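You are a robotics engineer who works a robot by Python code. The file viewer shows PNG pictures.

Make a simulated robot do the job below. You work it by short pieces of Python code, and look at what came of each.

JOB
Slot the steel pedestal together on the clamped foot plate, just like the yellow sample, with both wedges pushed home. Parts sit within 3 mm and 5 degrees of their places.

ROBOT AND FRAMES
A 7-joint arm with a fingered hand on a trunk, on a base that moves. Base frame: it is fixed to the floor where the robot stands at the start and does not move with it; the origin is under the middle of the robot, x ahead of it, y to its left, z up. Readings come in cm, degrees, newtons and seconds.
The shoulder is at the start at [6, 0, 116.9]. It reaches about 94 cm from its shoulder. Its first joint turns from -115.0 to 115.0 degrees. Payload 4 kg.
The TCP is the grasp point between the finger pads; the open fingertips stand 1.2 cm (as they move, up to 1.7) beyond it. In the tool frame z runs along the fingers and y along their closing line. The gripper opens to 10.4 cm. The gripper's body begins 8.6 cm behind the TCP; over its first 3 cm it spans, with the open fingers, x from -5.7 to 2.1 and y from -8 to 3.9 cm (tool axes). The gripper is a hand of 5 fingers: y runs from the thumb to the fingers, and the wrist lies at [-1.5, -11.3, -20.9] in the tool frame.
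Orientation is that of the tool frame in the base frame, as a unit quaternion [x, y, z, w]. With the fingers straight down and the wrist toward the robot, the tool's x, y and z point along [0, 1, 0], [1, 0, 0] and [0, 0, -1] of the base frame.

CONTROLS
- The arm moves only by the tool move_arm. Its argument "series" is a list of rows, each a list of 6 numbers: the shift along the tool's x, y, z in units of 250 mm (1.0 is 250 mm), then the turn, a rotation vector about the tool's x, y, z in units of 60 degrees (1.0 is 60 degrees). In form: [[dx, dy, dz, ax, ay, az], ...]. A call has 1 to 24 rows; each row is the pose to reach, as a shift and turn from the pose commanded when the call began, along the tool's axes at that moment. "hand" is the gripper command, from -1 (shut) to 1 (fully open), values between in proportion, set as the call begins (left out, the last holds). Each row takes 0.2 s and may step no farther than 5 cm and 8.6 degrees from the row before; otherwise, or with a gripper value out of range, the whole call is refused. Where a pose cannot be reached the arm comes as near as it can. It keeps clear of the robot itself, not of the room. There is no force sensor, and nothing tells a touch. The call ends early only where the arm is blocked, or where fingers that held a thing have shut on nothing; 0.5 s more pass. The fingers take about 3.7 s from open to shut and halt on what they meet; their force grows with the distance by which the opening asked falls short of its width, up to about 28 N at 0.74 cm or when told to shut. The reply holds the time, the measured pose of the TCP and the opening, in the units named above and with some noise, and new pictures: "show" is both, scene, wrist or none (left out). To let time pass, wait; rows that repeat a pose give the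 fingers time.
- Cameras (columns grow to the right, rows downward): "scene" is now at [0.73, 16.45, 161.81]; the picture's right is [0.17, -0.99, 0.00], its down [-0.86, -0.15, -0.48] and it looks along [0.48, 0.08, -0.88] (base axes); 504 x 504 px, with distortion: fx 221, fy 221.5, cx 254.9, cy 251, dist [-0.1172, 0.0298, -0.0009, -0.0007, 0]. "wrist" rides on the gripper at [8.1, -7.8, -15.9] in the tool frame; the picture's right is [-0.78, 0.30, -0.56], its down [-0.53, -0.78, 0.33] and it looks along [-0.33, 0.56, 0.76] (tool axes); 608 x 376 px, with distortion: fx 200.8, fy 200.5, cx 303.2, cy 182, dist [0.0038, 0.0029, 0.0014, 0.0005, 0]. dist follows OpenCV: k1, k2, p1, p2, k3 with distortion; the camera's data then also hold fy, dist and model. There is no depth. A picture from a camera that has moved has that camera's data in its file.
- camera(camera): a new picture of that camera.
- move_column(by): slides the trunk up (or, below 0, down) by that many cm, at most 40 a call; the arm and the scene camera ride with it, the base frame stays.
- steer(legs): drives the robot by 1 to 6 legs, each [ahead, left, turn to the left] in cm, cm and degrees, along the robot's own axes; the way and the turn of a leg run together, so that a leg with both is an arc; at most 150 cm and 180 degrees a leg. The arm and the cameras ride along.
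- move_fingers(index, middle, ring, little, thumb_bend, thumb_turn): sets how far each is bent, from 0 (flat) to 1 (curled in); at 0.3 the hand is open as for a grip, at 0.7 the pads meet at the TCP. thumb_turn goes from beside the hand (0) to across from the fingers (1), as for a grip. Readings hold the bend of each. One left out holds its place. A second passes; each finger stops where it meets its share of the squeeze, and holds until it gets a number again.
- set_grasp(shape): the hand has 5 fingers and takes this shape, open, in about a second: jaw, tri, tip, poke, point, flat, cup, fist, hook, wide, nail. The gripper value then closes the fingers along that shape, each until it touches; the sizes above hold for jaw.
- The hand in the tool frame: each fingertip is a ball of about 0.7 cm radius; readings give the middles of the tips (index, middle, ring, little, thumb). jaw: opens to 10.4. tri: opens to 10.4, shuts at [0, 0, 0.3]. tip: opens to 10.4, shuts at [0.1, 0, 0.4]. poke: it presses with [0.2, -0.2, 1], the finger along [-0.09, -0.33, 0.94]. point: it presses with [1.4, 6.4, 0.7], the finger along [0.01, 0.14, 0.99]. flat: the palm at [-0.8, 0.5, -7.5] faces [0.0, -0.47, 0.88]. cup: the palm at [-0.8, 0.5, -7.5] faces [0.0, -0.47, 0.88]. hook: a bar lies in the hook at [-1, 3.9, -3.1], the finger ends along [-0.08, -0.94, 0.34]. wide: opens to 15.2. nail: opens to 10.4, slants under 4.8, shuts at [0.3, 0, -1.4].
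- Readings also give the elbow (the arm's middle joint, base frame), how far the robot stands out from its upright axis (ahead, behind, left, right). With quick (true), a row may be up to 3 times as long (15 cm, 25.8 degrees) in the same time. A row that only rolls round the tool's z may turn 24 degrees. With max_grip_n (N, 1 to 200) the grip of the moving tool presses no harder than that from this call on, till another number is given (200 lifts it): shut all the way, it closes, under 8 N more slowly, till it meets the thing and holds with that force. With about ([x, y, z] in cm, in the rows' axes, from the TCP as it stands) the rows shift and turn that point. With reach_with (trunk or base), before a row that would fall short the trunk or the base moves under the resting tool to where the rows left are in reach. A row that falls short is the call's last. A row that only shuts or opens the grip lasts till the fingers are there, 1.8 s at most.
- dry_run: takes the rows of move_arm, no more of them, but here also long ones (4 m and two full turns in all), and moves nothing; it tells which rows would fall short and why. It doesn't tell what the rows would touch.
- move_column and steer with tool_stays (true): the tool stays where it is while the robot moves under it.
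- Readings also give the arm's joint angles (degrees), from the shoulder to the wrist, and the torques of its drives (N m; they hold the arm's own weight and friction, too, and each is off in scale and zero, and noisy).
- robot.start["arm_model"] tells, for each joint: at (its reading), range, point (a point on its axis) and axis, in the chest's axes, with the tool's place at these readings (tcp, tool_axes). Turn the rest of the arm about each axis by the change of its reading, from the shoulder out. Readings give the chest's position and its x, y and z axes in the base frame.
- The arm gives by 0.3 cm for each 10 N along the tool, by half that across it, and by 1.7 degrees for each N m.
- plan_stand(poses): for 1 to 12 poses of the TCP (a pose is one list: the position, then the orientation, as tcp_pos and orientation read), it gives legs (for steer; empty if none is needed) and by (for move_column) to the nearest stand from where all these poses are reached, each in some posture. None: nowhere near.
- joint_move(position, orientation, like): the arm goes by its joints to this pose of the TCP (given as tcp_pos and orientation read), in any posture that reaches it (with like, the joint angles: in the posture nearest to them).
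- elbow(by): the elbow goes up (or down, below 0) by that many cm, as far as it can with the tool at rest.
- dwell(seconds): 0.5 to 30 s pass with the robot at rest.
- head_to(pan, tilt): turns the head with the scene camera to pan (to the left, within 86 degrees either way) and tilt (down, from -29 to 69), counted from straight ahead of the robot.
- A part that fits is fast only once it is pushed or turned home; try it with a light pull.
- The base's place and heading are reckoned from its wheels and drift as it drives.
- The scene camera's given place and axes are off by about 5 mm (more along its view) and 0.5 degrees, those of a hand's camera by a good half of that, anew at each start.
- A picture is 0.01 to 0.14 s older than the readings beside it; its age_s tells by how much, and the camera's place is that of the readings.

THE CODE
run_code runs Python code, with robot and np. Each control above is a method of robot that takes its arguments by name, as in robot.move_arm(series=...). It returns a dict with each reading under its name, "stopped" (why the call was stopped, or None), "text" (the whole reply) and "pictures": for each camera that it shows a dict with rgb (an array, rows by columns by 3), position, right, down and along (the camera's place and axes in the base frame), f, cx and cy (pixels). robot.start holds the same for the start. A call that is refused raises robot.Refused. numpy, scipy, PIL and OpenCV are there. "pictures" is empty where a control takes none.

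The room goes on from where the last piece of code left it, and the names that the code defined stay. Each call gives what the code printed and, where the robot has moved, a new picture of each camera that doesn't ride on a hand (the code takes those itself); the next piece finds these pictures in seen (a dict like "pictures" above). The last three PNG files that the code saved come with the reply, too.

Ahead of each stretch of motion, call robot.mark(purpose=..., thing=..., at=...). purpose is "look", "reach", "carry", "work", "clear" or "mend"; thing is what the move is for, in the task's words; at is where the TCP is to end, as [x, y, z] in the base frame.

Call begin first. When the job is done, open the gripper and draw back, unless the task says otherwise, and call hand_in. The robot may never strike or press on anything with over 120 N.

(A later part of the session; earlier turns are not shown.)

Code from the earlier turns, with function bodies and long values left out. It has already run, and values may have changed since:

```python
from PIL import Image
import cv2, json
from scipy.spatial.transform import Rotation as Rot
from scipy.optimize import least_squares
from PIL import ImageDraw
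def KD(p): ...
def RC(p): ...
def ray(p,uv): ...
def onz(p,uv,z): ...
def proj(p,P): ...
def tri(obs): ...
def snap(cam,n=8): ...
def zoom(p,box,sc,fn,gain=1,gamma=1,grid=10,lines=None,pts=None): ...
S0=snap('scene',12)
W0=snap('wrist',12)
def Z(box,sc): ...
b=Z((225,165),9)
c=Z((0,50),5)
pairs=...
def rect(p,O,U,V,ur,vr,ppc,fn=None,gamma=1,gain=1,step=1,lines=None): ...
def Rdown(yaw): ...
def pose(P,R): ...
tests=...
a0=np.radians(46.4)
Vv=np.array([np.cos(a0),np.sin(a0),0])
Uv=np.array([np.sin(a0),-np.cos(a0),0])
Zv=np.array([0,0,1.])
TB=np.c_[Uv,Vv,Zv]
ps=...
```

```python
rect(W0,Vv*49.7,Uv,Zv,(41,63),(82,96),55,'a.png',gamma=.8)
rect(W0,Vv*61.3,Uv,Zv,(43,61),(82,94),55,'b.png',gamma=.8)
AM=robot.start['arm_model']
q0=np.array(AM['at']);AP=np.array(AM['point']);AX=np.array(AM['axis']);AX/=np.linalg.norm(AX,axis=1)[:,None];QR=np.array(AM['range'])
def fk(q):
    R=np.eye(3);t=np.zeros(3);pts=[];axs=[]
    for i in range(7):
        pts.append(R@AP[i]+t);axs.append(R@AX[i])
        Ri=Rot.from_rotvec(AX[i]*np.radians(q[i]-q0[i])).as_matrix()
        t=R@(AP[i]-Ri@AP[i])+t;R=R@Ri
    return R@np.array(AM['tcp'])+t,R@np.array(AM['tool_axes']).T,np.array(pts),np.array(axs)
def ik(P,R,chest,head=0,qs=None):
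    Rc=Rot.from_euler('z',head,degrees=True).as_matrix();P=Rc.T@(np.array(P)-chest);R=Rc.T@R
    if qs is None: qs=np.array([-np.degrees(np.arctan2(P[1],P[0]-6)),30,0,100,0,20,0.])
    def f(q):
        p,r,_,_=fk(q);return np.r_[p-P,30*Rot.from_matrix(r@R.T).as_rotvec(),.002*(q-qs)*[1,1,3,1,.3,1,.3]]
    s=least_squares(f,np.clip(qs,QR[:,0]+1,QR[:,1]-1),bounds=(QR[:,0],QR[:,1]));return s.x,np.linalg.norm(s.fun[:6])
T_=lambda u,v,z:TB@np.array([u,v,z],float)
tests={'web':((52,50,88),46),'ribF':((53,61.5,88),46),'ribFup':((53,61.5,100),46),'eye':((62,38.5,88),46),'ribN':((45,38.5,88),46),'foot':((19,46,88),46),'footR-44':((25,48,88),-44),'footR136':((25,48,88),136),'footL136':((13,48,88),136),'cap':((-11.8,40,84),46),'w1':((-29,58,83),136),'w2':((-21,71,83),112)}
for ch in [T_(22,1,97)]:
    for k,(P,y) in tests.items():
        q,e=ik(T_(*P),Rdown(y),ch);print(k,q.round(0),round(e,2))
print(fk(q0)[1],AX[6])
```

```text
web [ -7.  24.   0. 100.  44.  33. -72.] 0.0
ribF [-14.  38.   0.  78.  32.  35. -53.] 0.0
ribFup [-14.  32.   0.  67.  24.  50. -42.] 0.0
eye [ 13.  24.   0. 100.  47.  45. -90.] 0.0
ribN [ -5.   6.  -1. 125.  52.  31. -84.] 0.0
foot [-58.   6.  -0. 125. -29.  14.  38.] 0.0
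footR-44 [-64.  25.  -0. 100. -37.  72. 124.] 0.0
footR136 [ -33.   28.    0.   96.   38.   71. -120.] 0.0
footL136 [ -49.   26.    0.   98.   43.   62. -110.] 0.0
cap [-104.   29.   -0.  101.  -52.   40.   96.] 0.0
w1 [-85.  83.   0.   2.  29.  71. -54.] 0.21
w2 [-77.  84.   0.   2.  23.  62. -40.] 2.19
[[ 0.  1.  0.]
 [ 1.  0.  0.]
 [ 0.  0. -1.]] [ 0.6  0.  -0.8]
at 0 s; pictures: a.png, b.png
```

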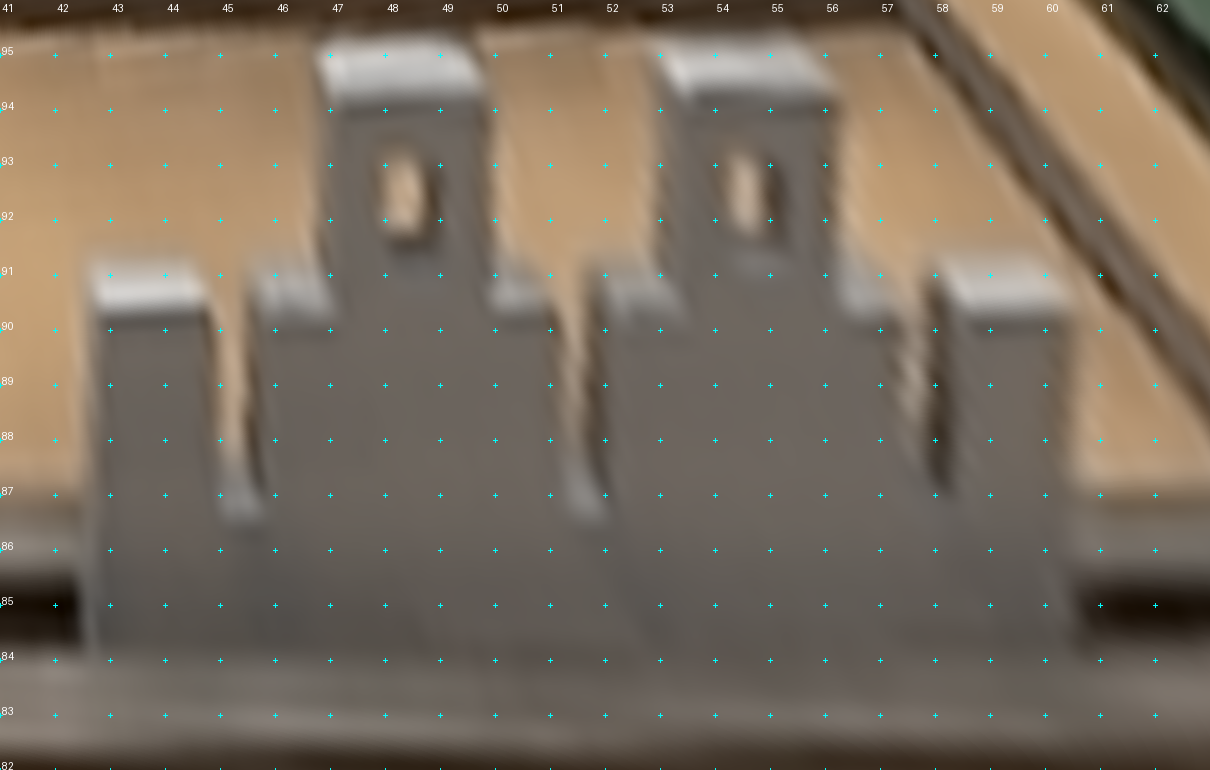

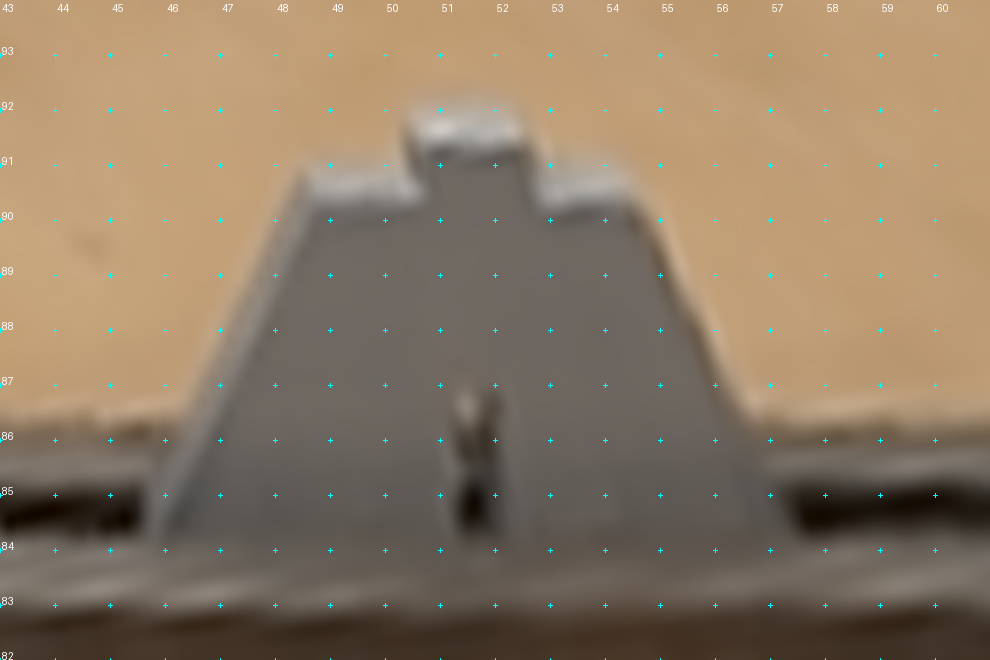

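```python
tests['footL-44']=((13,44,88),-44)
for ch in [T_(15,4,100),T_(15,4,88)]:
    print(ch)
    for k,(P,y) in tests.items():
        q,e=ik(T_(*P),Rdown(y),ch,46.4);print(k,q.round(0),round(e,2))
```

```text
[ 13.62  -7.45 100.  ]
web [ 54.  34.   0.  92.  47.  40. -86.] 0.0
ribF [ 45.  46.   1.  71.  38.  42. -68.] 0.0
ribFup [ 45.  39.   1.  62.  30.  55. -56.] 0.0
eye [ 71.  38.   1.  84.  44.  53. -96.] 0.0
ribN [  61.   18.   -0.  116.   55.   40. -103.] 0.0
foot [ 12.   3.  -0. 135.  52.   9. -62.] 0.0
footR-44 [ -2.  19.   0. 115. -45.  58. 122.] 0.0
footR136 [  29.   30.    1.   98.   33.   74. -133.] 0.0
footL136 [  13.   24.    0.  107.   40.   65. -126.] 0.0
cap [-53.  18.   0. 126. -69.  31. 114.] 0.0
w1 [-33.  54.   1.  64.  41.  47. -81.] 0.0
w2 [-23.  61.   1.  51.  34.  44. -62.] 0.0
footL-44 [-22.  17.   1. 117. -37.  67. 134.] 0.0
[13.62 -7.45 88.  ]
web [ 53.  25.   0.  83.  36.  54. -70.] 0.0
ribF [ 45.  39.   1.  62.  30.  55. -56.] 0.0
ribFup [ 45.  38.   1.  43.  26.  72. -46.] 0.0
eye [ 71.  30.   1.  75.  38.  66. -83.] 0.0
ribN [ 60.   6.  -1. 107.  41.  54. -82.] 0.0
foot [ 11. -12.  -1. 124.  13.  32. -21.] 0.0
footR-44 [ -1.   7.   1. 106. -39.  73. 107.] 0.0
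footR136 [  29.   20.    0.   90.   32.   89. -124.] 0.0
footL136 [  13.   13.   -0.   99.   37.   80. -113.] 0.0
cap [-53.   3.   1. 118. -44.  44.  83.] 0.0
w1 [-33.  46.   1.  57.  35.  59. -70.] 0.0
w2 [-23.  54.   1.  44.  28.  57. -52.] 0.0
footL-44 [-21.   5.   1. 108. -34.  84. 122.] 0.0
at 0 s; pictures: none, as the robot has not moved
```

```python
th=np.radians(46.4);Vm=np.array([[np.sin(th),-(1-np.cos(th))],[1-np.cos(th),np.sin(th)]])/th
al=np.linalg.solve(Vm,T_(15,3,0)[:2]);print(al)
robot.mark(purpose='reach',thing='web plate of the pedestal',at=[float(x) for x in T_(28.5,47,114.9)])
r=robot.steer(legs=[[float(al[0]),float(al[1]),46.4]]);print(r['text'])
S1=snap('scene',8);W1=snap('wrist',8)
zoom(W1,(0,0,608,376),2,'w.png',grid=50)
```

```text
[  8.91 -12.96]
time_s: 2.6
tcp_pos: [52.27, 15.55, 115.07]
orientation: [0.363, 0.932, -0.001, 0.0]
gripper_width: 10.37
shape: jaw
bend: [0.3, 0.3, 0.3, 0.3, 0.3, 0.97]
fingertips: [[0.65, 5.77, 0.35], [-1.07, 5.89, 0.37], [-2.88, 5.93, 0.02], [-4.3, 5.7, -1.9], [-0.02, -5.91, 0.1]]
joint angles: [18.0, -0.7, -11.1, 117.7, 31.5, 33.7, -51.1]
joint torques: [1.66, -8.08, 0.73, -7.52, 0.69, -0.49, -0.03]
elbow: [16.01, -3.91, 152.06]
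trunk travel left (down, up): [-74.9, 24.1]
robot x, y, heading: [12.41, -7.83, 47.4]
stands out: [51.9, 27.6, 27.6, 27.6]
chest position: [12.59, -7.94, 116.93]
chest axes: [[0.6759, 0.737, -0.0005], [-0.737, 0.6759, -0.0005], [0.0, 0.0007, 1.0]]
head pan, tilt: [9.6, 61.1]
at 3 s; pictures: scene, w.png
```

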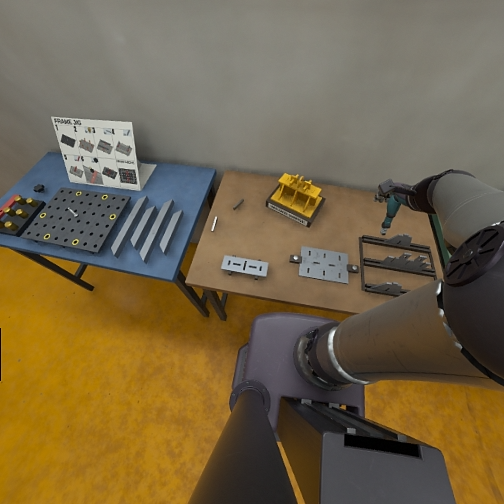

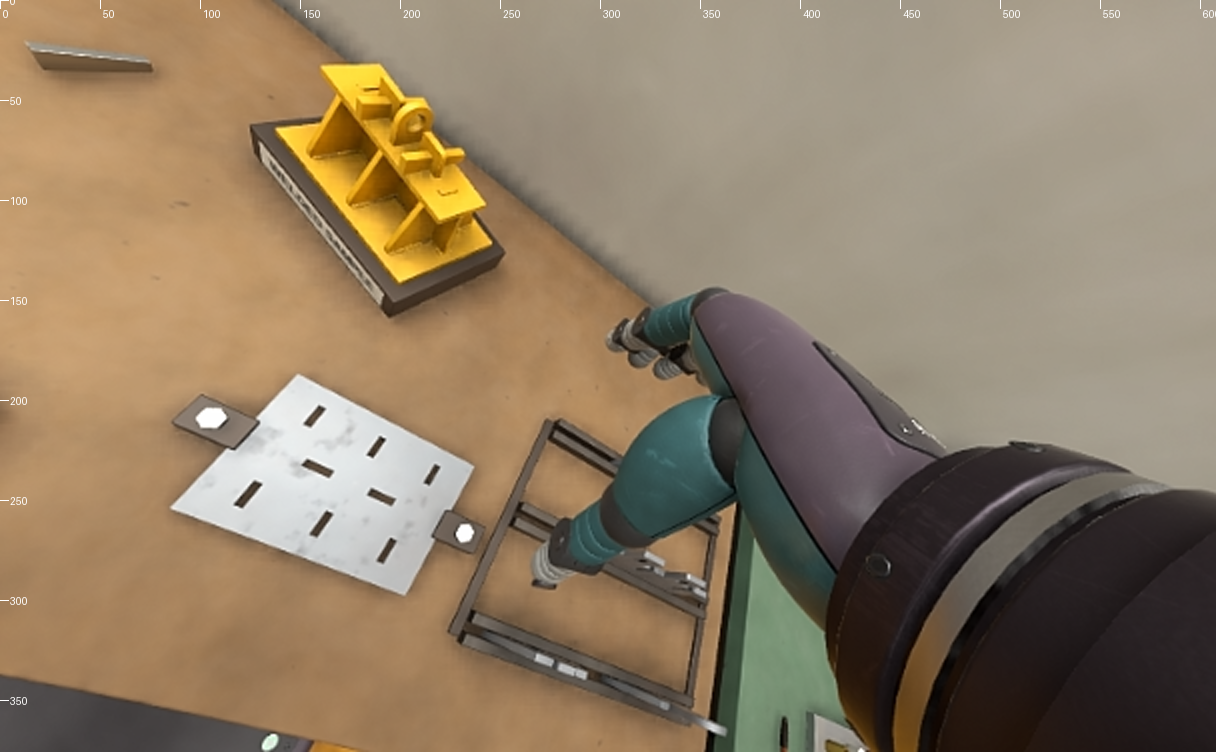

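```python
zoom(W1,(120,20,260,165),9,'a.png')
zoom(S1,(255,165,335,235),14,'b.png')
zoom(S1,(200,190,280,290),11,'c.png')
for i in range(6):
    r=robot.camera(camera='wrist');print([k for k in r if k!='pictures'] if i==0 else '',{k:v for k,v in r['pictures']['wrist'].items() if k in('position',)},list(r['pictures']['wrist']['along']))
```

```text
['stopped', 'text', 'taken'] {'position': array([ 41.03,  15.16, 130.86])} [np.float64(0.6216), np.float64(0.1815), np.float64(-0.762)]
 {'position': array([ 41.03,  15.16, 130.86])} [np.float64(0.6216), np.float64(0.1815), np.float64(-0.762)]
 {'position': array([ 41.03,  15.16, 130.86])} [np.float64(0.6216), np.float64(0.1815), np.float64(-0.762)]
 {'position': array([ 41.03,  15.16, 130.86])} [np.float64(0.6216), np.float64(0.1815), np.float64(-0.762)]
 {'position': array([ 41.03,  15.16, 130.86])} [np.float64(0.6216), np.float64(0.1815), np.float64(-0.762)]
 {'position': array([ 41.03,  15.16, 130.86])} [np.float64(0.6216), np.float64(0.1815), np.float64(-0.762)]
at 3 s; pictures: a.png, b.png, c.png
```

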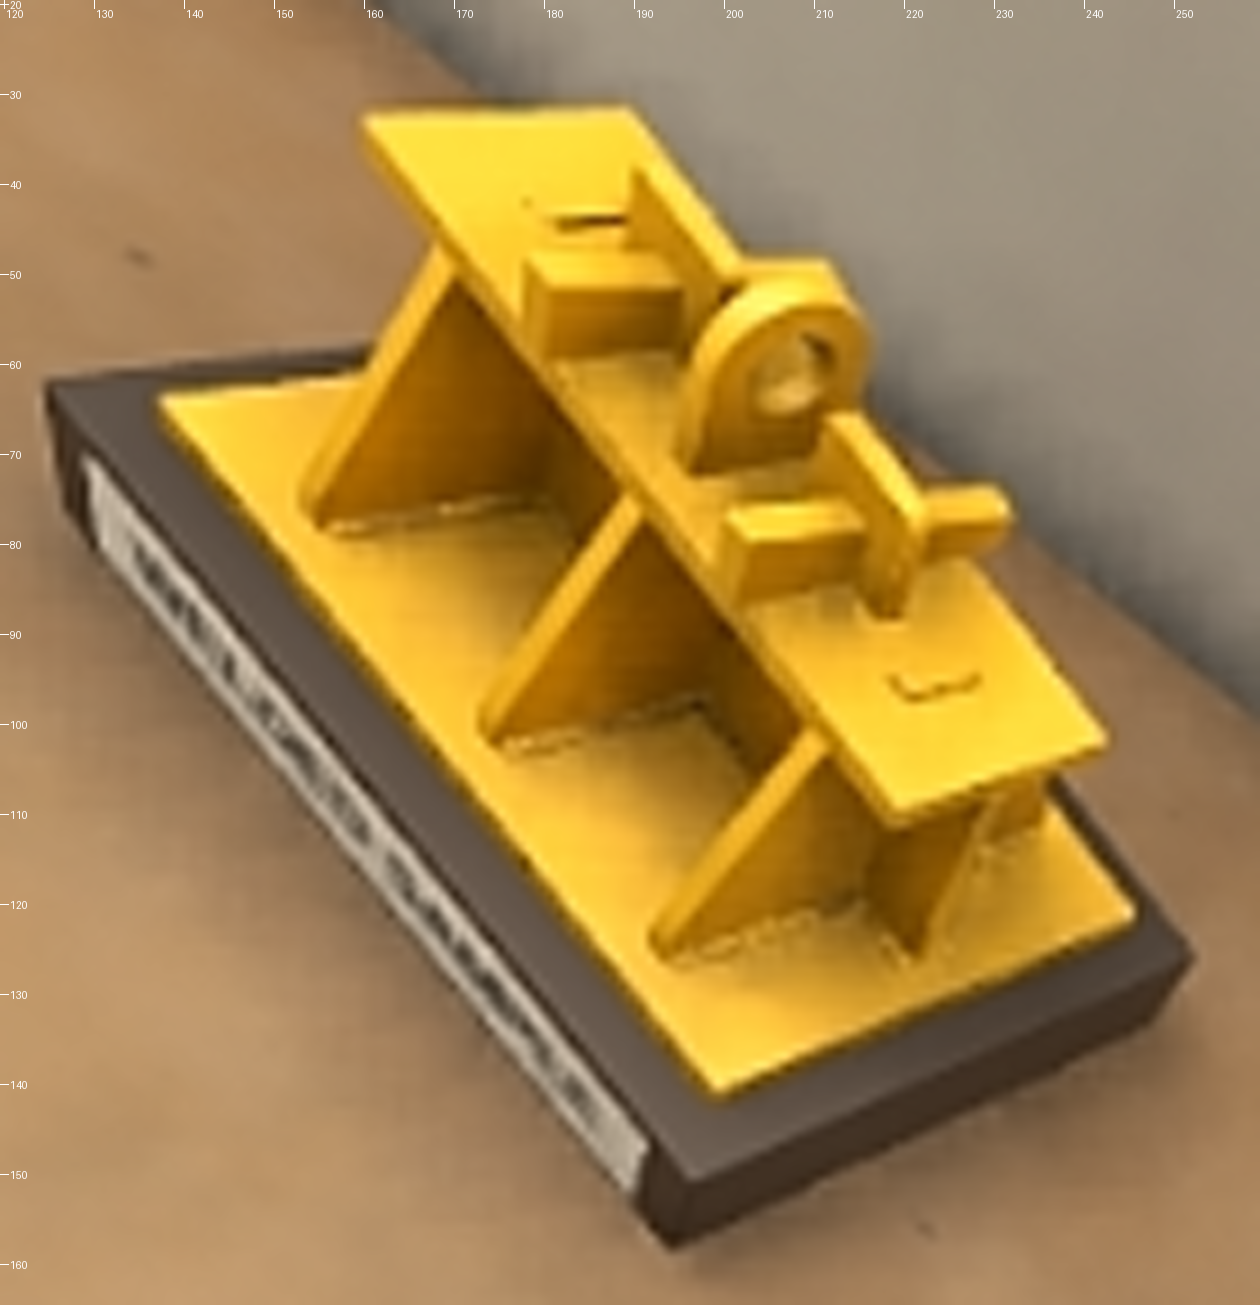

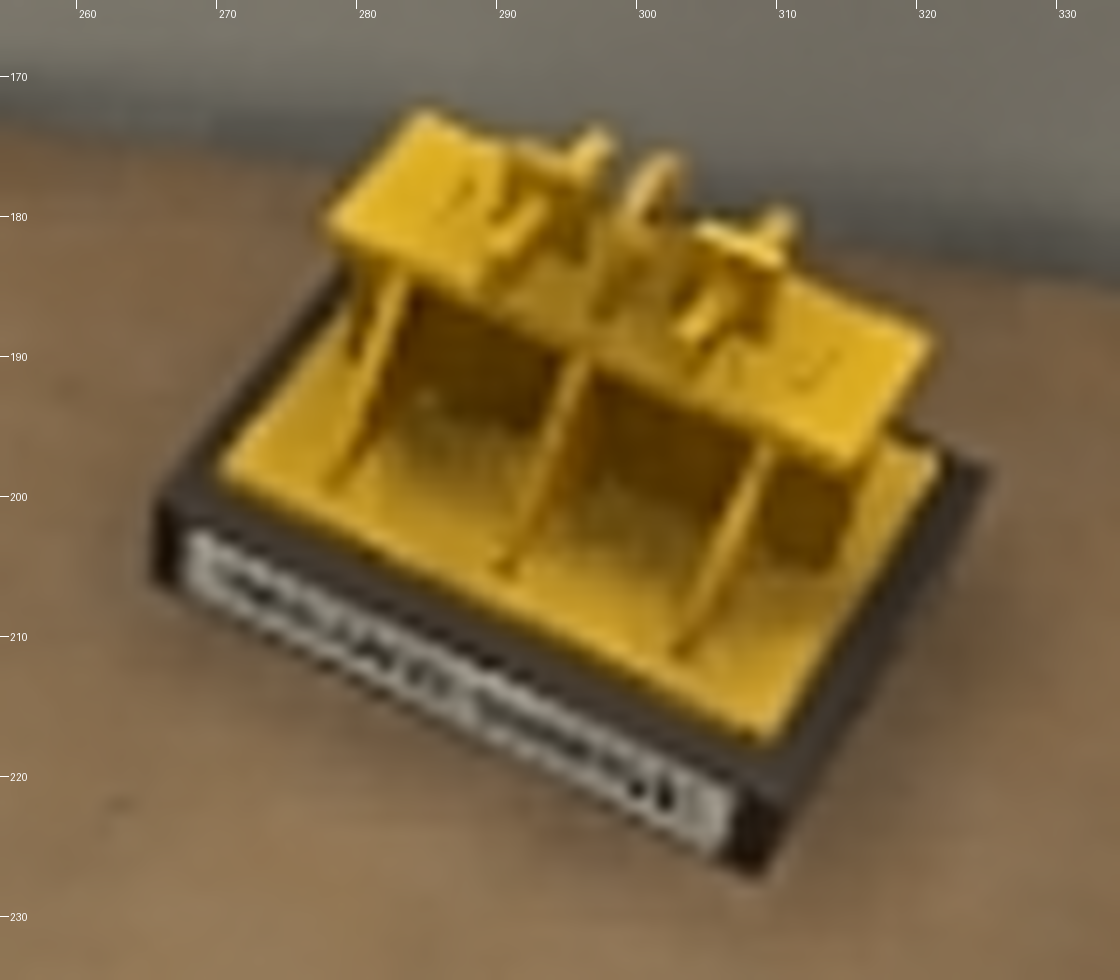

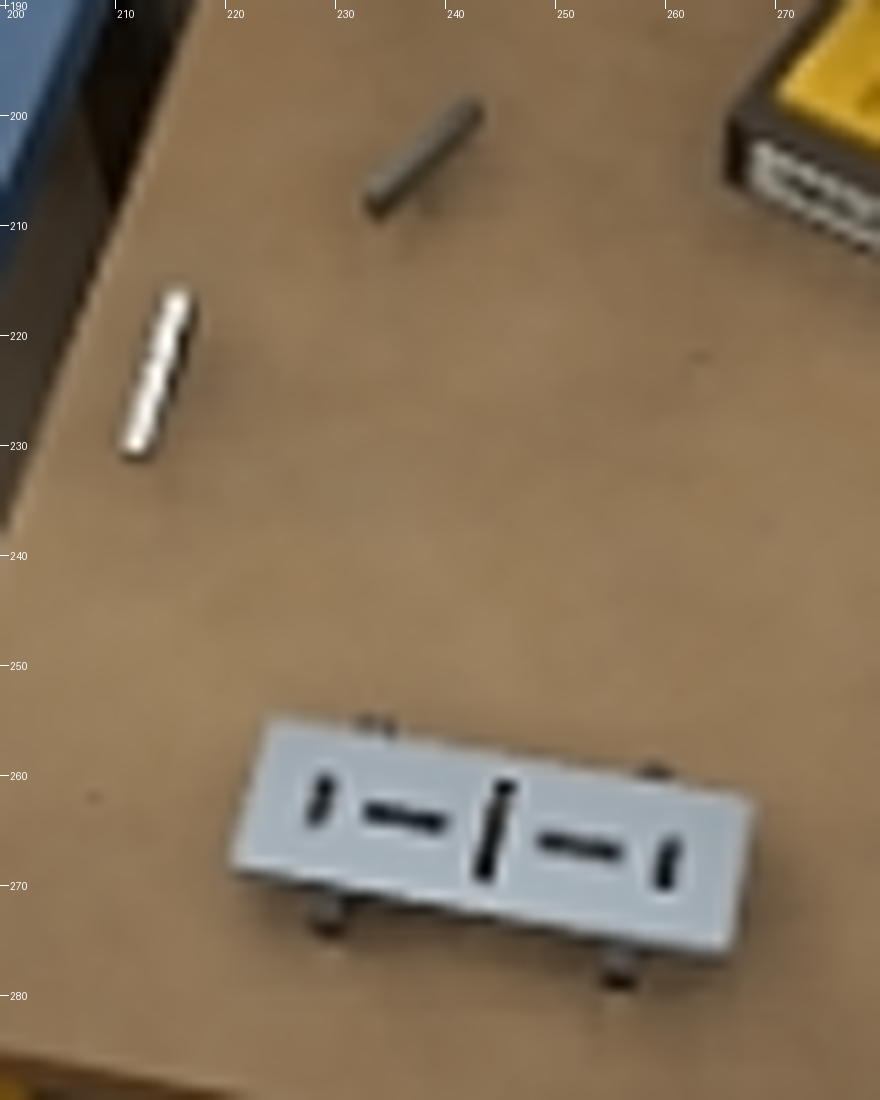

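```python
robot.mark(purpose='reach',thing='web plate of the pedestal',at=[52.3,15.5,101.0])
r=robot.move_column(by=-14);print(r['tcp_pos'],r['stopped'])
S2=snap('scene',6);W2=snap('wrist',6)
LOG=[(r,W2)]
r=robot.move_column(by=-11,tool_stays=True);print(r['text'])
S3=snap('scene',8);W3=snap('wrist',8);LOG.append((r,W3))
zoom(W3,(0,0,608,376),2,'w.png',grid=50)
print(W2['position'],W3['position'],S3['position'])
a=robot.camera(camera='wrist')['pictures']['wrist']['rgb'].astype(float);print(np.std(a-W3['rgb']))
```

```text
[52.49, 15.66, 101.09] None
time_s: 7.2
tcp_pos: [52.3, 15.49, 101.06]
orientation: [0.363, 0.932, -0.001, 0.0]
gripper_width: 10.37
shape: jaw
bend: [0.3, 0.3, 0.3, 0.3, 0.3, 0.97]
fingertips: [[0.65, 5.77, 0.35], [-1.07, 5.89, 0.37], [-2.88, 5.93, 0.02], [-4.3, 5.7, -1.9], [-0.02, -5.91, 0.1]]
joint angles: [18.2, -6.6, -10.0, 104.2, 20.1, 50.8, -36.8]
joint torques: [1.06, -7.27, 0.71, -8.72, 0.56, -0.57, 0.07]
elbow: [13.09, -5.49, 126.94]
trunk travel left (down, up): [-49.9, 49.1]
robot x, y, heading: [12.41, -7.83, 47.4]
stands out: [51.8, 27.6, 27.6, 27.6]
chest position: [12.52, -7.87, 91.88]
chest axes: [[0.676, 0.7369, -0.0005], [-0.7369, 0.676, -0.0004], [0.0001, 0.0006, 1.0]]
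head pan, tilt: [9.6, 61.1]
[ 41.08  15.24 116.92] [ 41.03  15.27 116.9 ] [  0.83   3.67 136.84]
2.3416367036454773
at 7 s; pictures: scene, w.png
```

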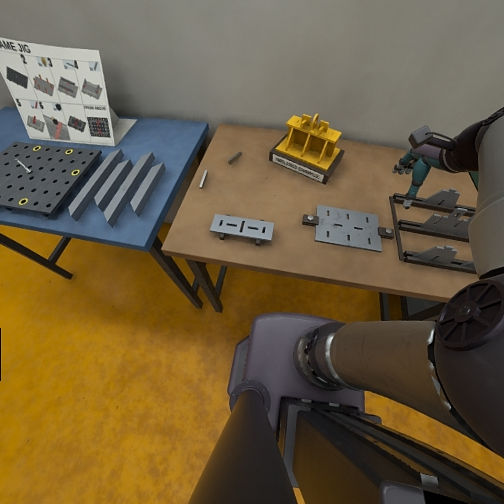

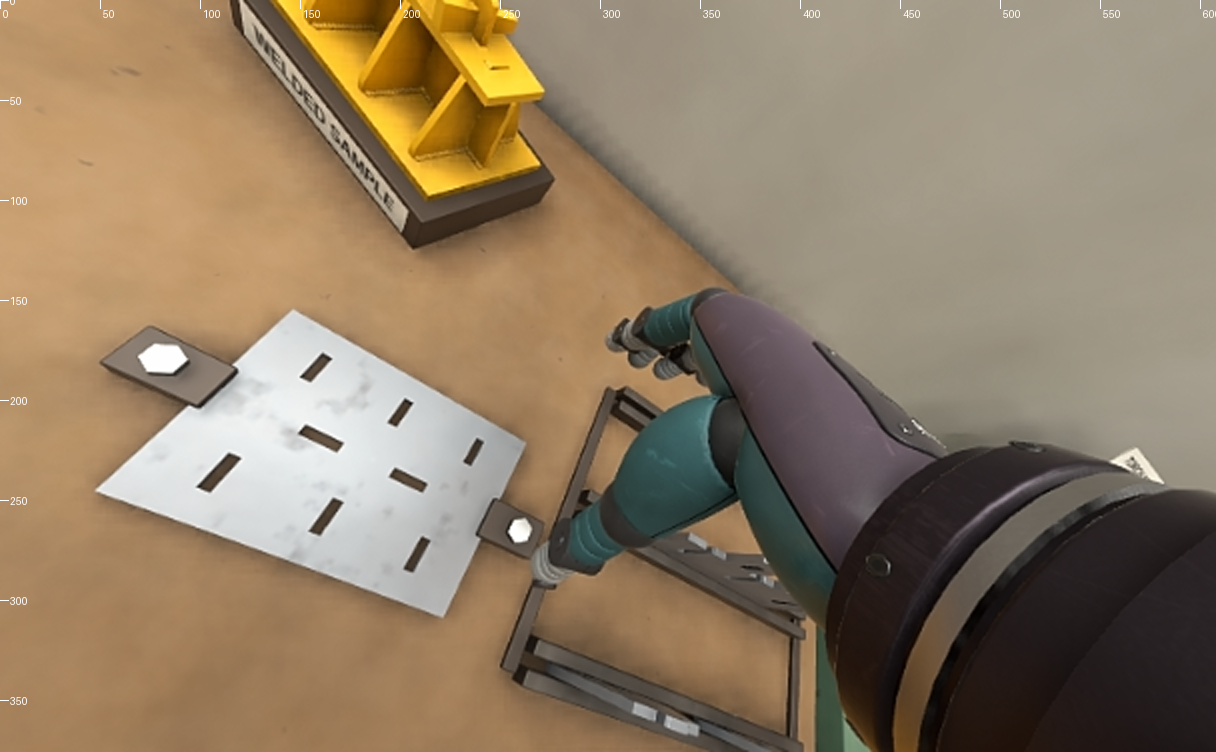

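```python
from scipy.ndimage import map_coordinates
def tt(p):
    q=dict(p)
    for k in('position','right','down','along'): q[k]=TB.T@np.array(p[k])
    q['cam']='s' if p['rgb'].shape[0]==504 else 'w'
    return q
def corr(p,M):
    e=np.array([M.get(p['cam']+k,0.) for k in('x','y','z','a','b','c')]);R=RC(p);q=dict(p)
    q['position']=p['position']+R.T@e[:3];R2=(R.T@Rot.from_rotvec(np.radians(e[3:])).as_matrix()).T
    q['right'],q['down'],q['along']=R2;return q
def box(cx,cy,w,h): return np.array([[cx-w/2,cy-h/2],[cx+w/2,cy-h/2],[cx+w/2,cy+h/2],[cx-w/2,cy+h/2]])
def sym(h):
    h=np.array(h,float);return np.r_[h,h[::-1]*[-1,1]]
RUP=np.array([[1,0,0],[0,0,-1],[0,1,0.]])  # local (a,b,c)->(x,z,-y)
def shape(kind,M):
    p=M['pitch'];t=M['t'];H=M['H'];tl=M['tl'];ch=M['ch']
    if kind=='foot':
        return [box(0,0,M['fL'],M['fW'])]+[box(i*p,j*M['rv'],M['sw'],M['rl']) for i in(-1,0,1) for j in(-1,1)]+[box(i*M['wu'],0,M['wl'],M['sw']) for i in(-1,1)],(-M['ft'],0),np.eye(3)
    if kind=='cap':
        return [box(0,0,M['cL'],M['cW']),box(0,0,M['csw'],M['cel'])]+[box(i*p,0,M['csw'],M['ctl']) for i in(-1,1)]+[box(i*p/2,0,M['cll'],M['csw']) for i in(-1,1)],(0,M['ct']),np.eye(3)
    if kind=='web':
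        a=M['wu'];w=M['wt']/2;s=M['ws']/2;L=M['wL']/2;l=M['lw']/2;d=M['wd'];lh=H+M['lh'];c2=M['ch2']
        o=sym([(a-w,0),(a-w,-tl+ch),(a-w+ch,-tl),(a+w-ch,-tl),(a+w,-tl+ch),(a+w,0),(L,0),(L,H),(p+s,H),(p+s,H-d),(p-s,H-d),(p-s,H),(p/2+l,H),(p/2+l,lh-c2),(p/2+l-c2,lh),(p/2-l+c2,lh),(p/2-l,lh-c2),(p/2-l,H),(s,H),(s,H-d)])
        return [o]+[box(i*p/2,H+(M['wb']+M['wtop'])/2,M['ww'],M['wtop']-M['wb']) for i in(-1,1)],(-t/2,t/2),RUP
    if kind in('rib','eye'):
        a=M['rv'];w=M['rt']/2;s=M['rs']/2
        h=[(s,M['rd']),(s,0),(a-w,0),(a-w,-tl+ch),(a-w+ch,-tl),(a+w-ch,-tl),(a+w,-tl+ch),(a+w,0),(M['rB'],0),(M['rB'],M['rh0']),(M['rT'],H)]
        if kind=='rib': h+=[(M['tw']/2,H),(M['tw']/2,H+M['th'])]
        else: h+=[(M['er'],H)]+[(M['er']*np.cos(x),H+M['eh']+M['er']*np.sin(x)) for x in np.radians(np.arange(0,90,20))]
        Ls=[sym(h)]
        if kind=='eye': Ls.append(np.array([(M['ei']*np.cos(x),H+M['eh']+M['ei']*np.sin(x)) for x in np.radians(np.arange(0,360,30))]))
        return Ls,(-t/2,t/2),RUP
    if kind=='wedge':  # head at -L/2
        L=M['kL']/2;return [np.array([(-L,0),(L,0),(L,M['k1']),(-L,M['k0'])])],(-M['kt']/2,M['kt']/2),RUP
    if kind=='rail': return [box(0,0,31.5,M['railw'])],(-M['railh'],0),np.eye(3)
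PK=('x','y','z','a','b','c')
def getpose(M,n):
    e=[M[n+'.'+k] for k in PK];return np.array(e[:3]),Rot.from_euler('xyz',e[3:],degrees=True).as_matrix()
def setpose(M,n,P,R):
    e=np.r_[P,Rot.from_matrix(R).as_euler('xyz',degrees=True) if np.ndim(R)==2 else R]
    for k,v in zip(PK,e): M[n+'.'+k]=float(v)
def pk(n,w='xyzabc'): return [n+'.'+k for k in w]
def pe(M,n): return np.array([M[k] for k in pk(n)])
def build(M,objs):
    out=[]
    for n,kind in objs:
        Ls,(c0,c1),R0=shape(kind,M);P,R=getpose(M,n);R=R@R0;A=[];B=[]
        for L in Ls:
            L2=np.roll(L,-1,0);o=np.ones(len(L))
            A+=[np.c_[L,o*c0],np.c_[L,o*c1],np.c_[L,o*c0]];B+=[np.c_[L2,o*c0],np.c_[L2,o*c1],np.c_[L,o*c1]]
        out.append(dict(A=np.vstack(A)@R.T+P,B=np.vstack(B)@R.T+P,Ls=Ls,c=(c0,c1),P=P,R=R,n=n))
    return out
def inside(Ls,Q):
    ins=np.zeros(len(Q),bool)
    for L in Ls:
        for (x0,y0),(x1,y1) in zip(L,np.roll(L,-1,0)):
            if y0!=y1: ins^=((y0>Q[:,1])!=(y1>Q[:,1]))&(Q[:,0]<x0+(Q[:,1]-y0)*(x1-x0)/(y1-y0))
    return ins
def visible(X,C,sc):
    vis=np.ones(len(X),bool);D=C-X;Ln=np.linalg.norm(D,axis=1);D=D/Ln[:,None]
    for o in sc:
        x=(X-o['P'])@o['R'];d=D@o['R'];dz=np.where(abs(d[:,2])<1e-6,1e-6,d[:,2])
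        t0=(o['c'][0]-x[:,2])/dz;t1=(o['c'][1]-x[:,2])/dz;lo=np.maximum(np.minimum(t0,t1),.02);hi=np.minimum(np.maximum(t0,t1),np.minimum(Ln,lo+15));ok=hi>lo
        for f in(.001,.05,.15,.3,.45,.6,.8,.999): vis&=~(ok&inside(o['Ls'],(x+d*(lo+f*(hi-lo))[:,None])[:,:2]))
    return vis
def samples(p,M,objs,step=1.5,endgap=1.3):
    sc=build(M,objs);q=corr(p,M);A=np.vstack([o['A'] for o in sc]);B=np.vstack([o['B'] for o in sc]);own=np.concatenate([[i]*len(o['A']) for i,o in enumerate(sc)])
    l=np.linalg.norm(proj(q,A)-proj(q,B),axis=1);I=[];F=[]
    for i,li in enumerate(l):
        if li>2*endgap and li<900:
            n=int((li-2*endgap)/step)+1;f=.5+(np.arange(n)-(n-1)/2)*step/li;I+=[i]*n;F+=list(f)
    I=np.array(I);F=np.array(F);X=A[I]+(B-A)[I]*F[:,None];uv=proj(q,X);d=proj(q,X+(B-A)[I]*1e-3)-uv;d/=np.linalg.norm(d,axis=1)[:,None]
    h,w=p['rgb'].shape[:2];ok=visible(X,q['position'],sc)&(uv[:,0]>3)&(uv[:,0]<w-4)&(uv[:,1]>3)&(uv[:,1]<h-4)&((X-q['position'])@q['along']>1)
    if p.get('mask') is not None: ok[ok]&=~p['mask'][uv[ok,1].round().astype(int),uv[ok,0].round().astype(int)]
    return I[ok],F[ok],uv[ok],d[ok],own[I[ok]]
def measure(p,M,objs,rng,thr=5,use=None,amb=1.6):
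    I,F,uv,d,own=samples(p,M,objs);n=np.c_[-d[:,1],d[:,0]]
    df=uv[None]-uv[:,None];dn=np.einsum('ijk,ik->ij',df,n);dt=np.einsum('ijk,ik->ij',df,d)
    near=(abs(dt)<1.2)&(I[:,None]!=I[None]);up=np.where(near&(dn>0),dn,99).min(1);dw=np.where(near&(dn<=0),-dn,99).min(1)
    s=np.arange(-rng-.5,rng+.51,.125);pr=0
    for k in(-.6,0,.6):
        Q=uv[:,None]+n[:,None]*s[None,:,None]+d[:,None]*k
        pr=pr+cv2.remap(p['rgb'].astype(np.float32),Q[...,0].astype(np.float32),Q[...,1].astype(np.float32),cv2.INTER_CUBIC)/3
    g=np.linalg.norm(pr[:,8:]-pr[:,:-8],axis=2)/1.732;sm=s[4:-4]
    pkk=np.zeros_like(g,bool);pkk[:,1:-1]=(g[:,1:-1]>=g[:,2:])&(g[:,1:-1]>g[:,:-2])
    lim=(sm[None]<np.maximum(up*.5,.8)[:,None])&(sm[None]>-np.maximum(dw*.5,.8)[:,None])
    sco=g*pkk*lim*np.exp(-.5*(sm/(rng*.8))**2);j=sco.argmax(1);ii=np.arange(len(j));gm=g[ii,j];ok=(sco[ii,j]>0)&(gm>thr)&(np.minimum(up,dw)>amb)
    if use is not None: ok&=np.isin(own,[i for i,o in enumerate(objs) if o[0] in use])
    wv=np.clip(g-.6*gm[:,None],0,None)*(abs(sm[None]-sm[j][:,None])<.8);off=(wv*sm).sum(1)/(wv.sum(1)+1e-9)
    return I[ok],F[ok],(uv+n*off[:,None])[ok],n[ok],np.clip(gm[ok]/25,.25,1)
def fit(M,views,free,rngs=(4,2.5,1.5,1.2),prior={},use=None,thr=5,quiet=False,link=None,amb=1.6):
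    M=dict(M);M0=dict(M)
    for rng in rngs:
        if link: link(M)
        ms=[measure(p,M,o,rng,thr,use,amb) for p,o in views]
        def f(x):
            m=dict(M);m.update(zip(free,x));R=[]
            if link: link(m)
            for (p,o),(I,F,uv,n,w) in zip(views,ms):
                sc=build(m,o);A=np.vstack([k['A'] for k in sc]);B=np.vstack([k['B'] for k in sc])
                R.append(((proj(corr(p,m),A[I]+(B-A)[I]*F[:,None])-uv)*n).sum(1)*w)
            R=np.concatenate(R);c=.12*rng+.1;R=np.sign(R)*c*np.sqrt(np.log1p((R/c)**2))
            return np.r_[R,[.5*(m[k]-(v[0] if isinstance(v,tuple) else M0[k]))/(v[1] if isinstance(v,tuple) else v) for k,v in prior.items()]]
        s=least_squares(f,[M[k] for k in free],x_scale='jac',max_nfev=15);M.update(zip(free,map(float,s.x)))
    if link: link(M)
    sd=np.sqrt(np.diag(np.linalg.pinv(s.jac.T@s.jac)))*.5
    if not quiet: print('n',[len(m[0]) for m in ms],'rms %.2f'%np.sqrt(np.mean(s.fun**2)),' '.join('%s=%.2f(%.2f)'%(k,M[k],e) for k,e in zip(free,sd)))
    return M
def show(p,M,objs,fn,box_=None,sc=None,gamma=.8,gain=1):
    I,F,uv,d,own=samples(p,M,objs,step=1.,endgap=.3);h,w=p['rgb'].shape[:2]
    if box_ is None: box_=(max(0,int(uv[:,0].min())-12),max(0,int(uv[:,1].min())-12),min(w,int(uv[:,0].max())+12),min(h,int(uv[:,1].max())+12))
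    sc=sc or max(2,min(14,1300//max(box_[2]-box_[0],box_[3]-box_[1])))
    zoom(p,box_,sc,fn,gamma=gamma,gain=gain);im=Image.open(fn);dr=ImageDraw.Draw(im)
    for u,o in zip(uv,own):
        X,Y=(u[0]-box_[0]+.5)*sc-.5,(u[1]-box_[1]+.5)*sc-.5;dr.ellipse([X-1,Y-1,X+1,Y+1],fill=[(255,0,0),(0,255,0),(0,120,255),(255,255,0),(255,0,255),(0,255,255)][o%6])
    im.save(fn)
M=dict(pitch=6.33,t=.6,H=7.,tl=.7,ch=.15,ch2=.15,fL=20,fW=13.6,rv=4.,sw=.76,rl=2.2,wu=3.16,wl=2.6,ft=.8,cL=18,cW=6,csw=.8,cel=3.8,ctl=2.2,cll=3.2,ct=.6,wt=2.4,ws=.8,wL=17.6,lw=3.,wd=3.6,lh=3.9,wb=.6,wtop=2.8,ww=1.,rt=2.,rs=.8,rd=3.6,rB=6.,rh0=.05,rT=2.9,tw=2.,th=.9,er=1.8,eh=2.8,ei=.8,kL=7.5,k0=2.2,k1=1.2,kt=.8,railw=1.,railh=1.6)
for c_ in 'ws':
    for k in PK: M[c_+k]=0.
s1,s2,s3,w1,w2,w3=map(tt,(S1,S2,S3,W1,W2,W3))
print(tri([(w1,np.array([149,187.3])),(w3,np.array([146.5,154.7]))]),tri([(w1,np.array([85,254])),(w3,np.array([47.5,245.3]))]))
print(onz(w3,[(146.5,154.7),(47.5,245.3),(221.5,308.5),(263,221.3)],82.9))
```

```text
(array([ 9.98, 50.44, 86.58]), [0.01, 0.02]) (array([ 9.84, 37.9 , 85.93]), [0.47, 0.75])
[[ 8.86 51.78 82.9 ]
 [ 8.92 37.82 82.9 ]
 [29.37 37.96 82.9 ]
 [29.27 51.9  82.9 ]]
at 7 s; pictures: none, as the robot has not moved
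```

```python
setpose(M,'F',(19.1,44.85,82.9),(0,0,.35))
FO=[('F','foot')]
s0,w0=tt(S0),tt(W0)
M=fit(M,[(w3,FO)],pk('F','xyc')+['fL','fW','pitch','rv','wu'])
M=fit(M,[(w3,FO)],pk('F','xyabc')+['fL','fW','pitch','rv','wu','sw','rl','wl'],rngs=(2,1.2))
show(w3,M,FO,'a.png')
for nm,p in dict(w1=w1,w2=w2,s1=s1,s2=s2,s3=s3).items():
    print(nm,p['position']);m=fit(M,[(p,FO)],pk('F','xyzc'),rngs=(6,4,2.5,1.5,1.2),amb=0.)
    if nm=='w1': show(p,m,FO,'b.png')
show(s3,m,FO,'c.png')
```

```text
n [444] rms 0.09 F.x=19.03(0.01) F.y=44.88(0.00) F.c=0.35(0.03) fL=20.46(0.01) fW=14.00(0.01) pitch=6.48(0.01) rv=4.12(0.02) wu=3.19(0.03)
n [450] rms 0.08 F.x=19.03(0.01) F.y=44.88(0.01) F.a=0.03(0.25) F.b=0.01(0.20) F.c=0.36(0.04) fL=20.46(0.01) fW=14.00(0.01) pitch=6.47(0.02) rv=4.10(0.02) wu=3.48(331.02) sw=0.74(0.03) rl=2.26(0.03) wl=3.19(662.03)
w1 [ 19.26  39.27 130.86]
n [487] rms 0.13 F.x=19.07(0.01) F.y=44.79(0.01) F.z=81.83(0.03) F.c=0.33(0.05)
w2 [ 19.24  39.37 116.92]
n [702] rms 0.10 F.x=19.06(0.00) F.y=44.86(0.00) F.z=82.91(0.01) F.c=0.39(0.03)
s1 [ -1.97   3.24 161.81]
n [202] rms 0.20 F.x=19.29(0.07) F.y=47.74(0.14) F.z=78.61(0.26) F.c=-0.12(0.27)
s2 [ -1.93   3.26 147.77]
n [238] rms 0.18 F.x=19.47(0.06) F.y=47.67(0.12) F.z=79.94(0.19) F.c=-0.06(0.22)
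s3 [ -1.93   3.23 136.84]
n [257] rms 0.17 F.x=19.67(0.06) F.y=47.76(0.10) F.z=80.78(0.14) F.c=-0.11(0.18)
at 7 s; pictures: a.png, b.png, c.png
```

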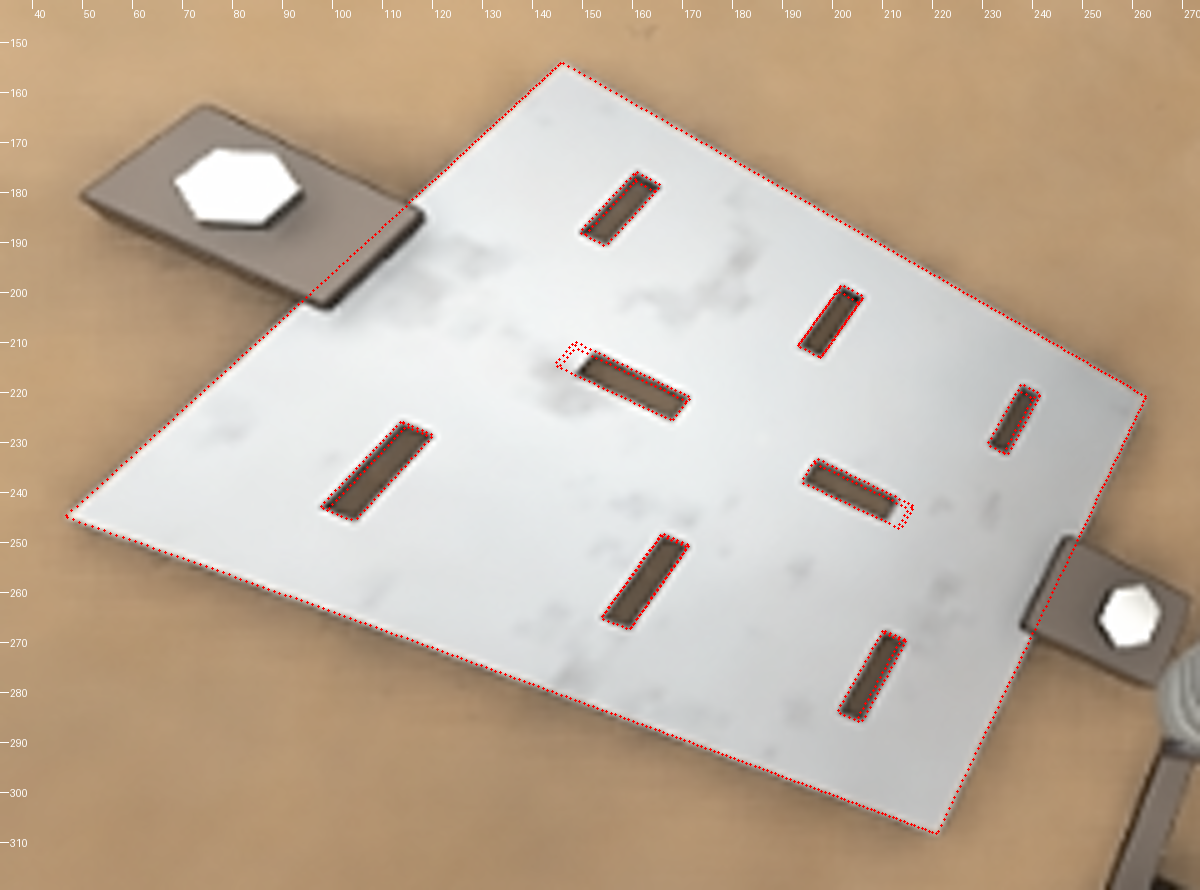

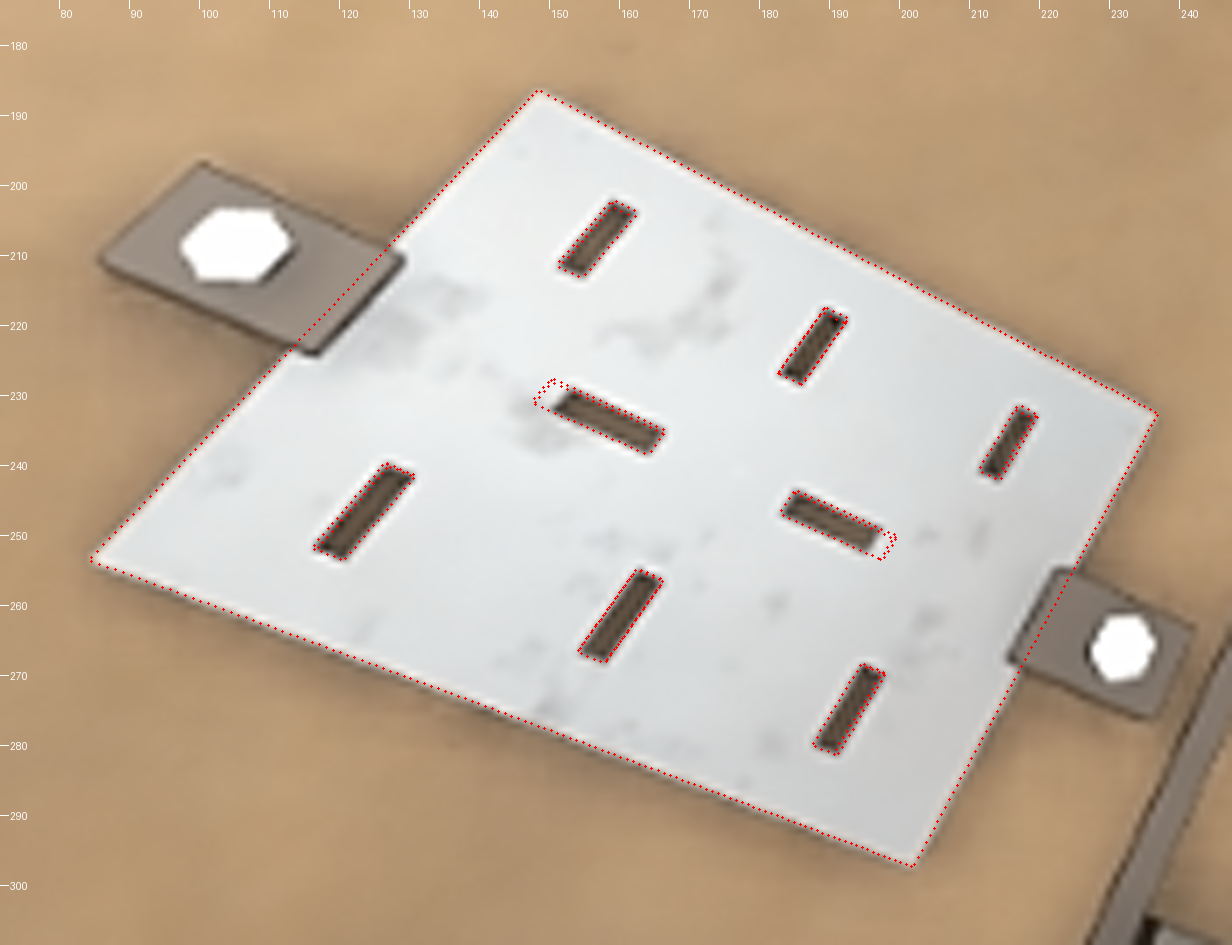

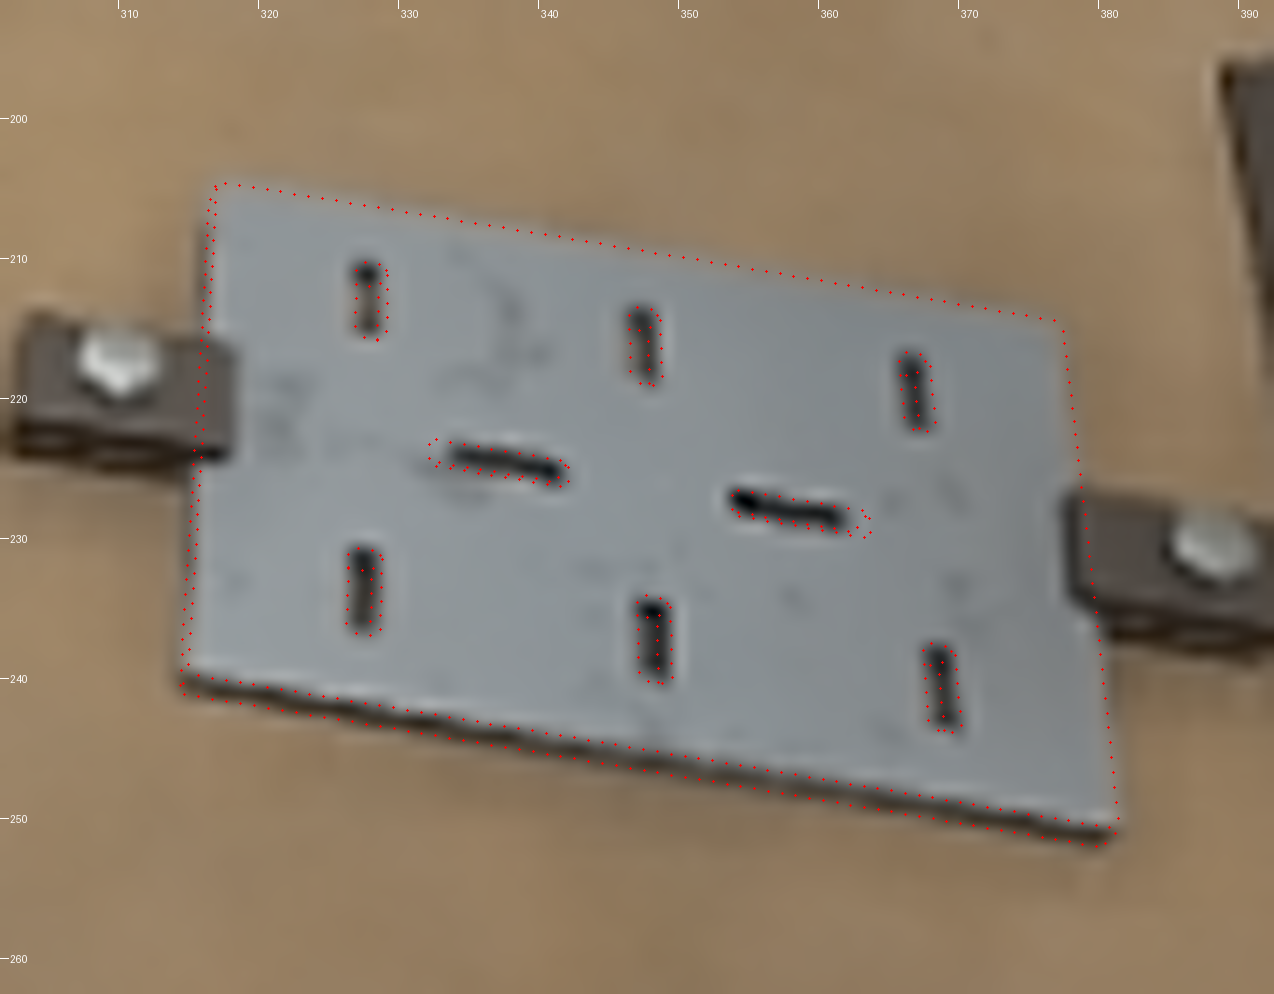

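```python
M.update(fL=19,fW=13,pitch=6.,rv=3.8,wu=3.,wl=2.5,rl=2.1,sw=.72,ft=.6)
setpose(M,'F',(19.07,44.47,85.35),(0,0,.36))
m=dict(M);setpose(m,'F',(18.1,44.54,84.8),(0,0,0))
# start value for the scene camera's correction
X=np.array([[-9.5,-6.5,0],[9.5,-6.5,0],[9.5,6.5,0],[-9.5,6.5,0]])
SK=['s'+k for k in PK];WK=['w'+k for k in PK]
def f(x):
    mm=dict(zip(SK,x));return np.r_[np.concatenate([(proj(corr(p,mm),X@getpose(M,'F')[1].T+getpose(M,'F')[0])-proj(p,X+getpose(m,'F')[0])).ravel() for p in(s1,s3)]),x*.5]
M.update(zip(SK,least_squares(f,np.zeros(6)).x))
PS={k:(0,.5) for k in SK};PW={k:(0,.25) for k in WK}
V0=[(p,FO) for p in(w1,w2,w3,s1,s2,s3)]
M=fit(M,V0,pk('F','xyzc')+['fL','fW','pitch','rv','wu','sw','rl','wl','ft']+SK+WK,rngs=(2,1.5,1.2),prior={**PS,**PW,'ft':.1},amb=0)
w0['cam']='o';OK_=['o'+k for k in PK]
for k in OK_: M[k]=0.
obs=np.array([c(*v) for v in[(549,340),(630,654),(429,404),(476,601),(145,409),(190,632)]])
X=np.array([[9.5,6.5,0],[9.5,-6.5,0],[6,3.8,0],[6,-3.8,0],[0,3.8,0],[0,-3.8,0]])@getpose(M,'F')[1].T+getpose(M,'F')[0]
M.update(zip(OK_,least_squares(lambda x:np.r_[(proj(corr(w0,dict(zip(OK_,x))),X)-obs).ravel(),x*.5],np.zeros(6)).x))
M=fit(M,[(w0,FO)],OK_,rngs=(2,1.2),prior={k:(0,.7) for k in OK_},amb=0)
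w0c=corr(w0,M);s3c=corr(s3,M);w1c=corr(w1,M);w3c=corr(w3,M)
print(w0c['position'],w0['position'])
zoom(s3,(380,175,490,280),11,'a.png',gamma=.7)
zoom(w3,(290,250,410,376),10,'b.png',gamma=.7)
zoom(w1,(250,255,375,376),10,'c.png',gamma=.7)
```

```text
n [484, 696, 695, 196, 236, 248] rms 0.15 F.x=18.97(0.23) F.y=44.64(0.23) F.z=85.34(0.23) F.c=0.23(0.22) fL=18.97(0.04) fW=12.99(0.03) pitch=6.00(0.01) rv=3.80(0.01) wu=3.00(0.02) sw=0.68(0.01) rl=2.11(0.02) wl=2.49(0.03) ft=0.75(0.03) sx=0.20(0.27) sy=-0.03(0.26) sz=0.13(0.24) sa=0.02(0.09) sb=0.75(0.14) sc=-0.33(0.20) wx=-0.07(0.23) wy=0.01(0.23) wz=0.05(0.22) wa=0.19(0.12) wb=0.13(0.08) wc=0.26(0.17)
n [539] rms 0.14 ox=-0.57(0.13) oy=-0.01(0.15) oz=-0.27(0.17) oa=0.06(0.14) ob=-0.03(0.23) oc=-0.22(0.13)
[ 29.49  21.37 130.8 ] [ 30.08  21.19 130.91]
at 7 s; pictures: a.png, b.png, c.png
```

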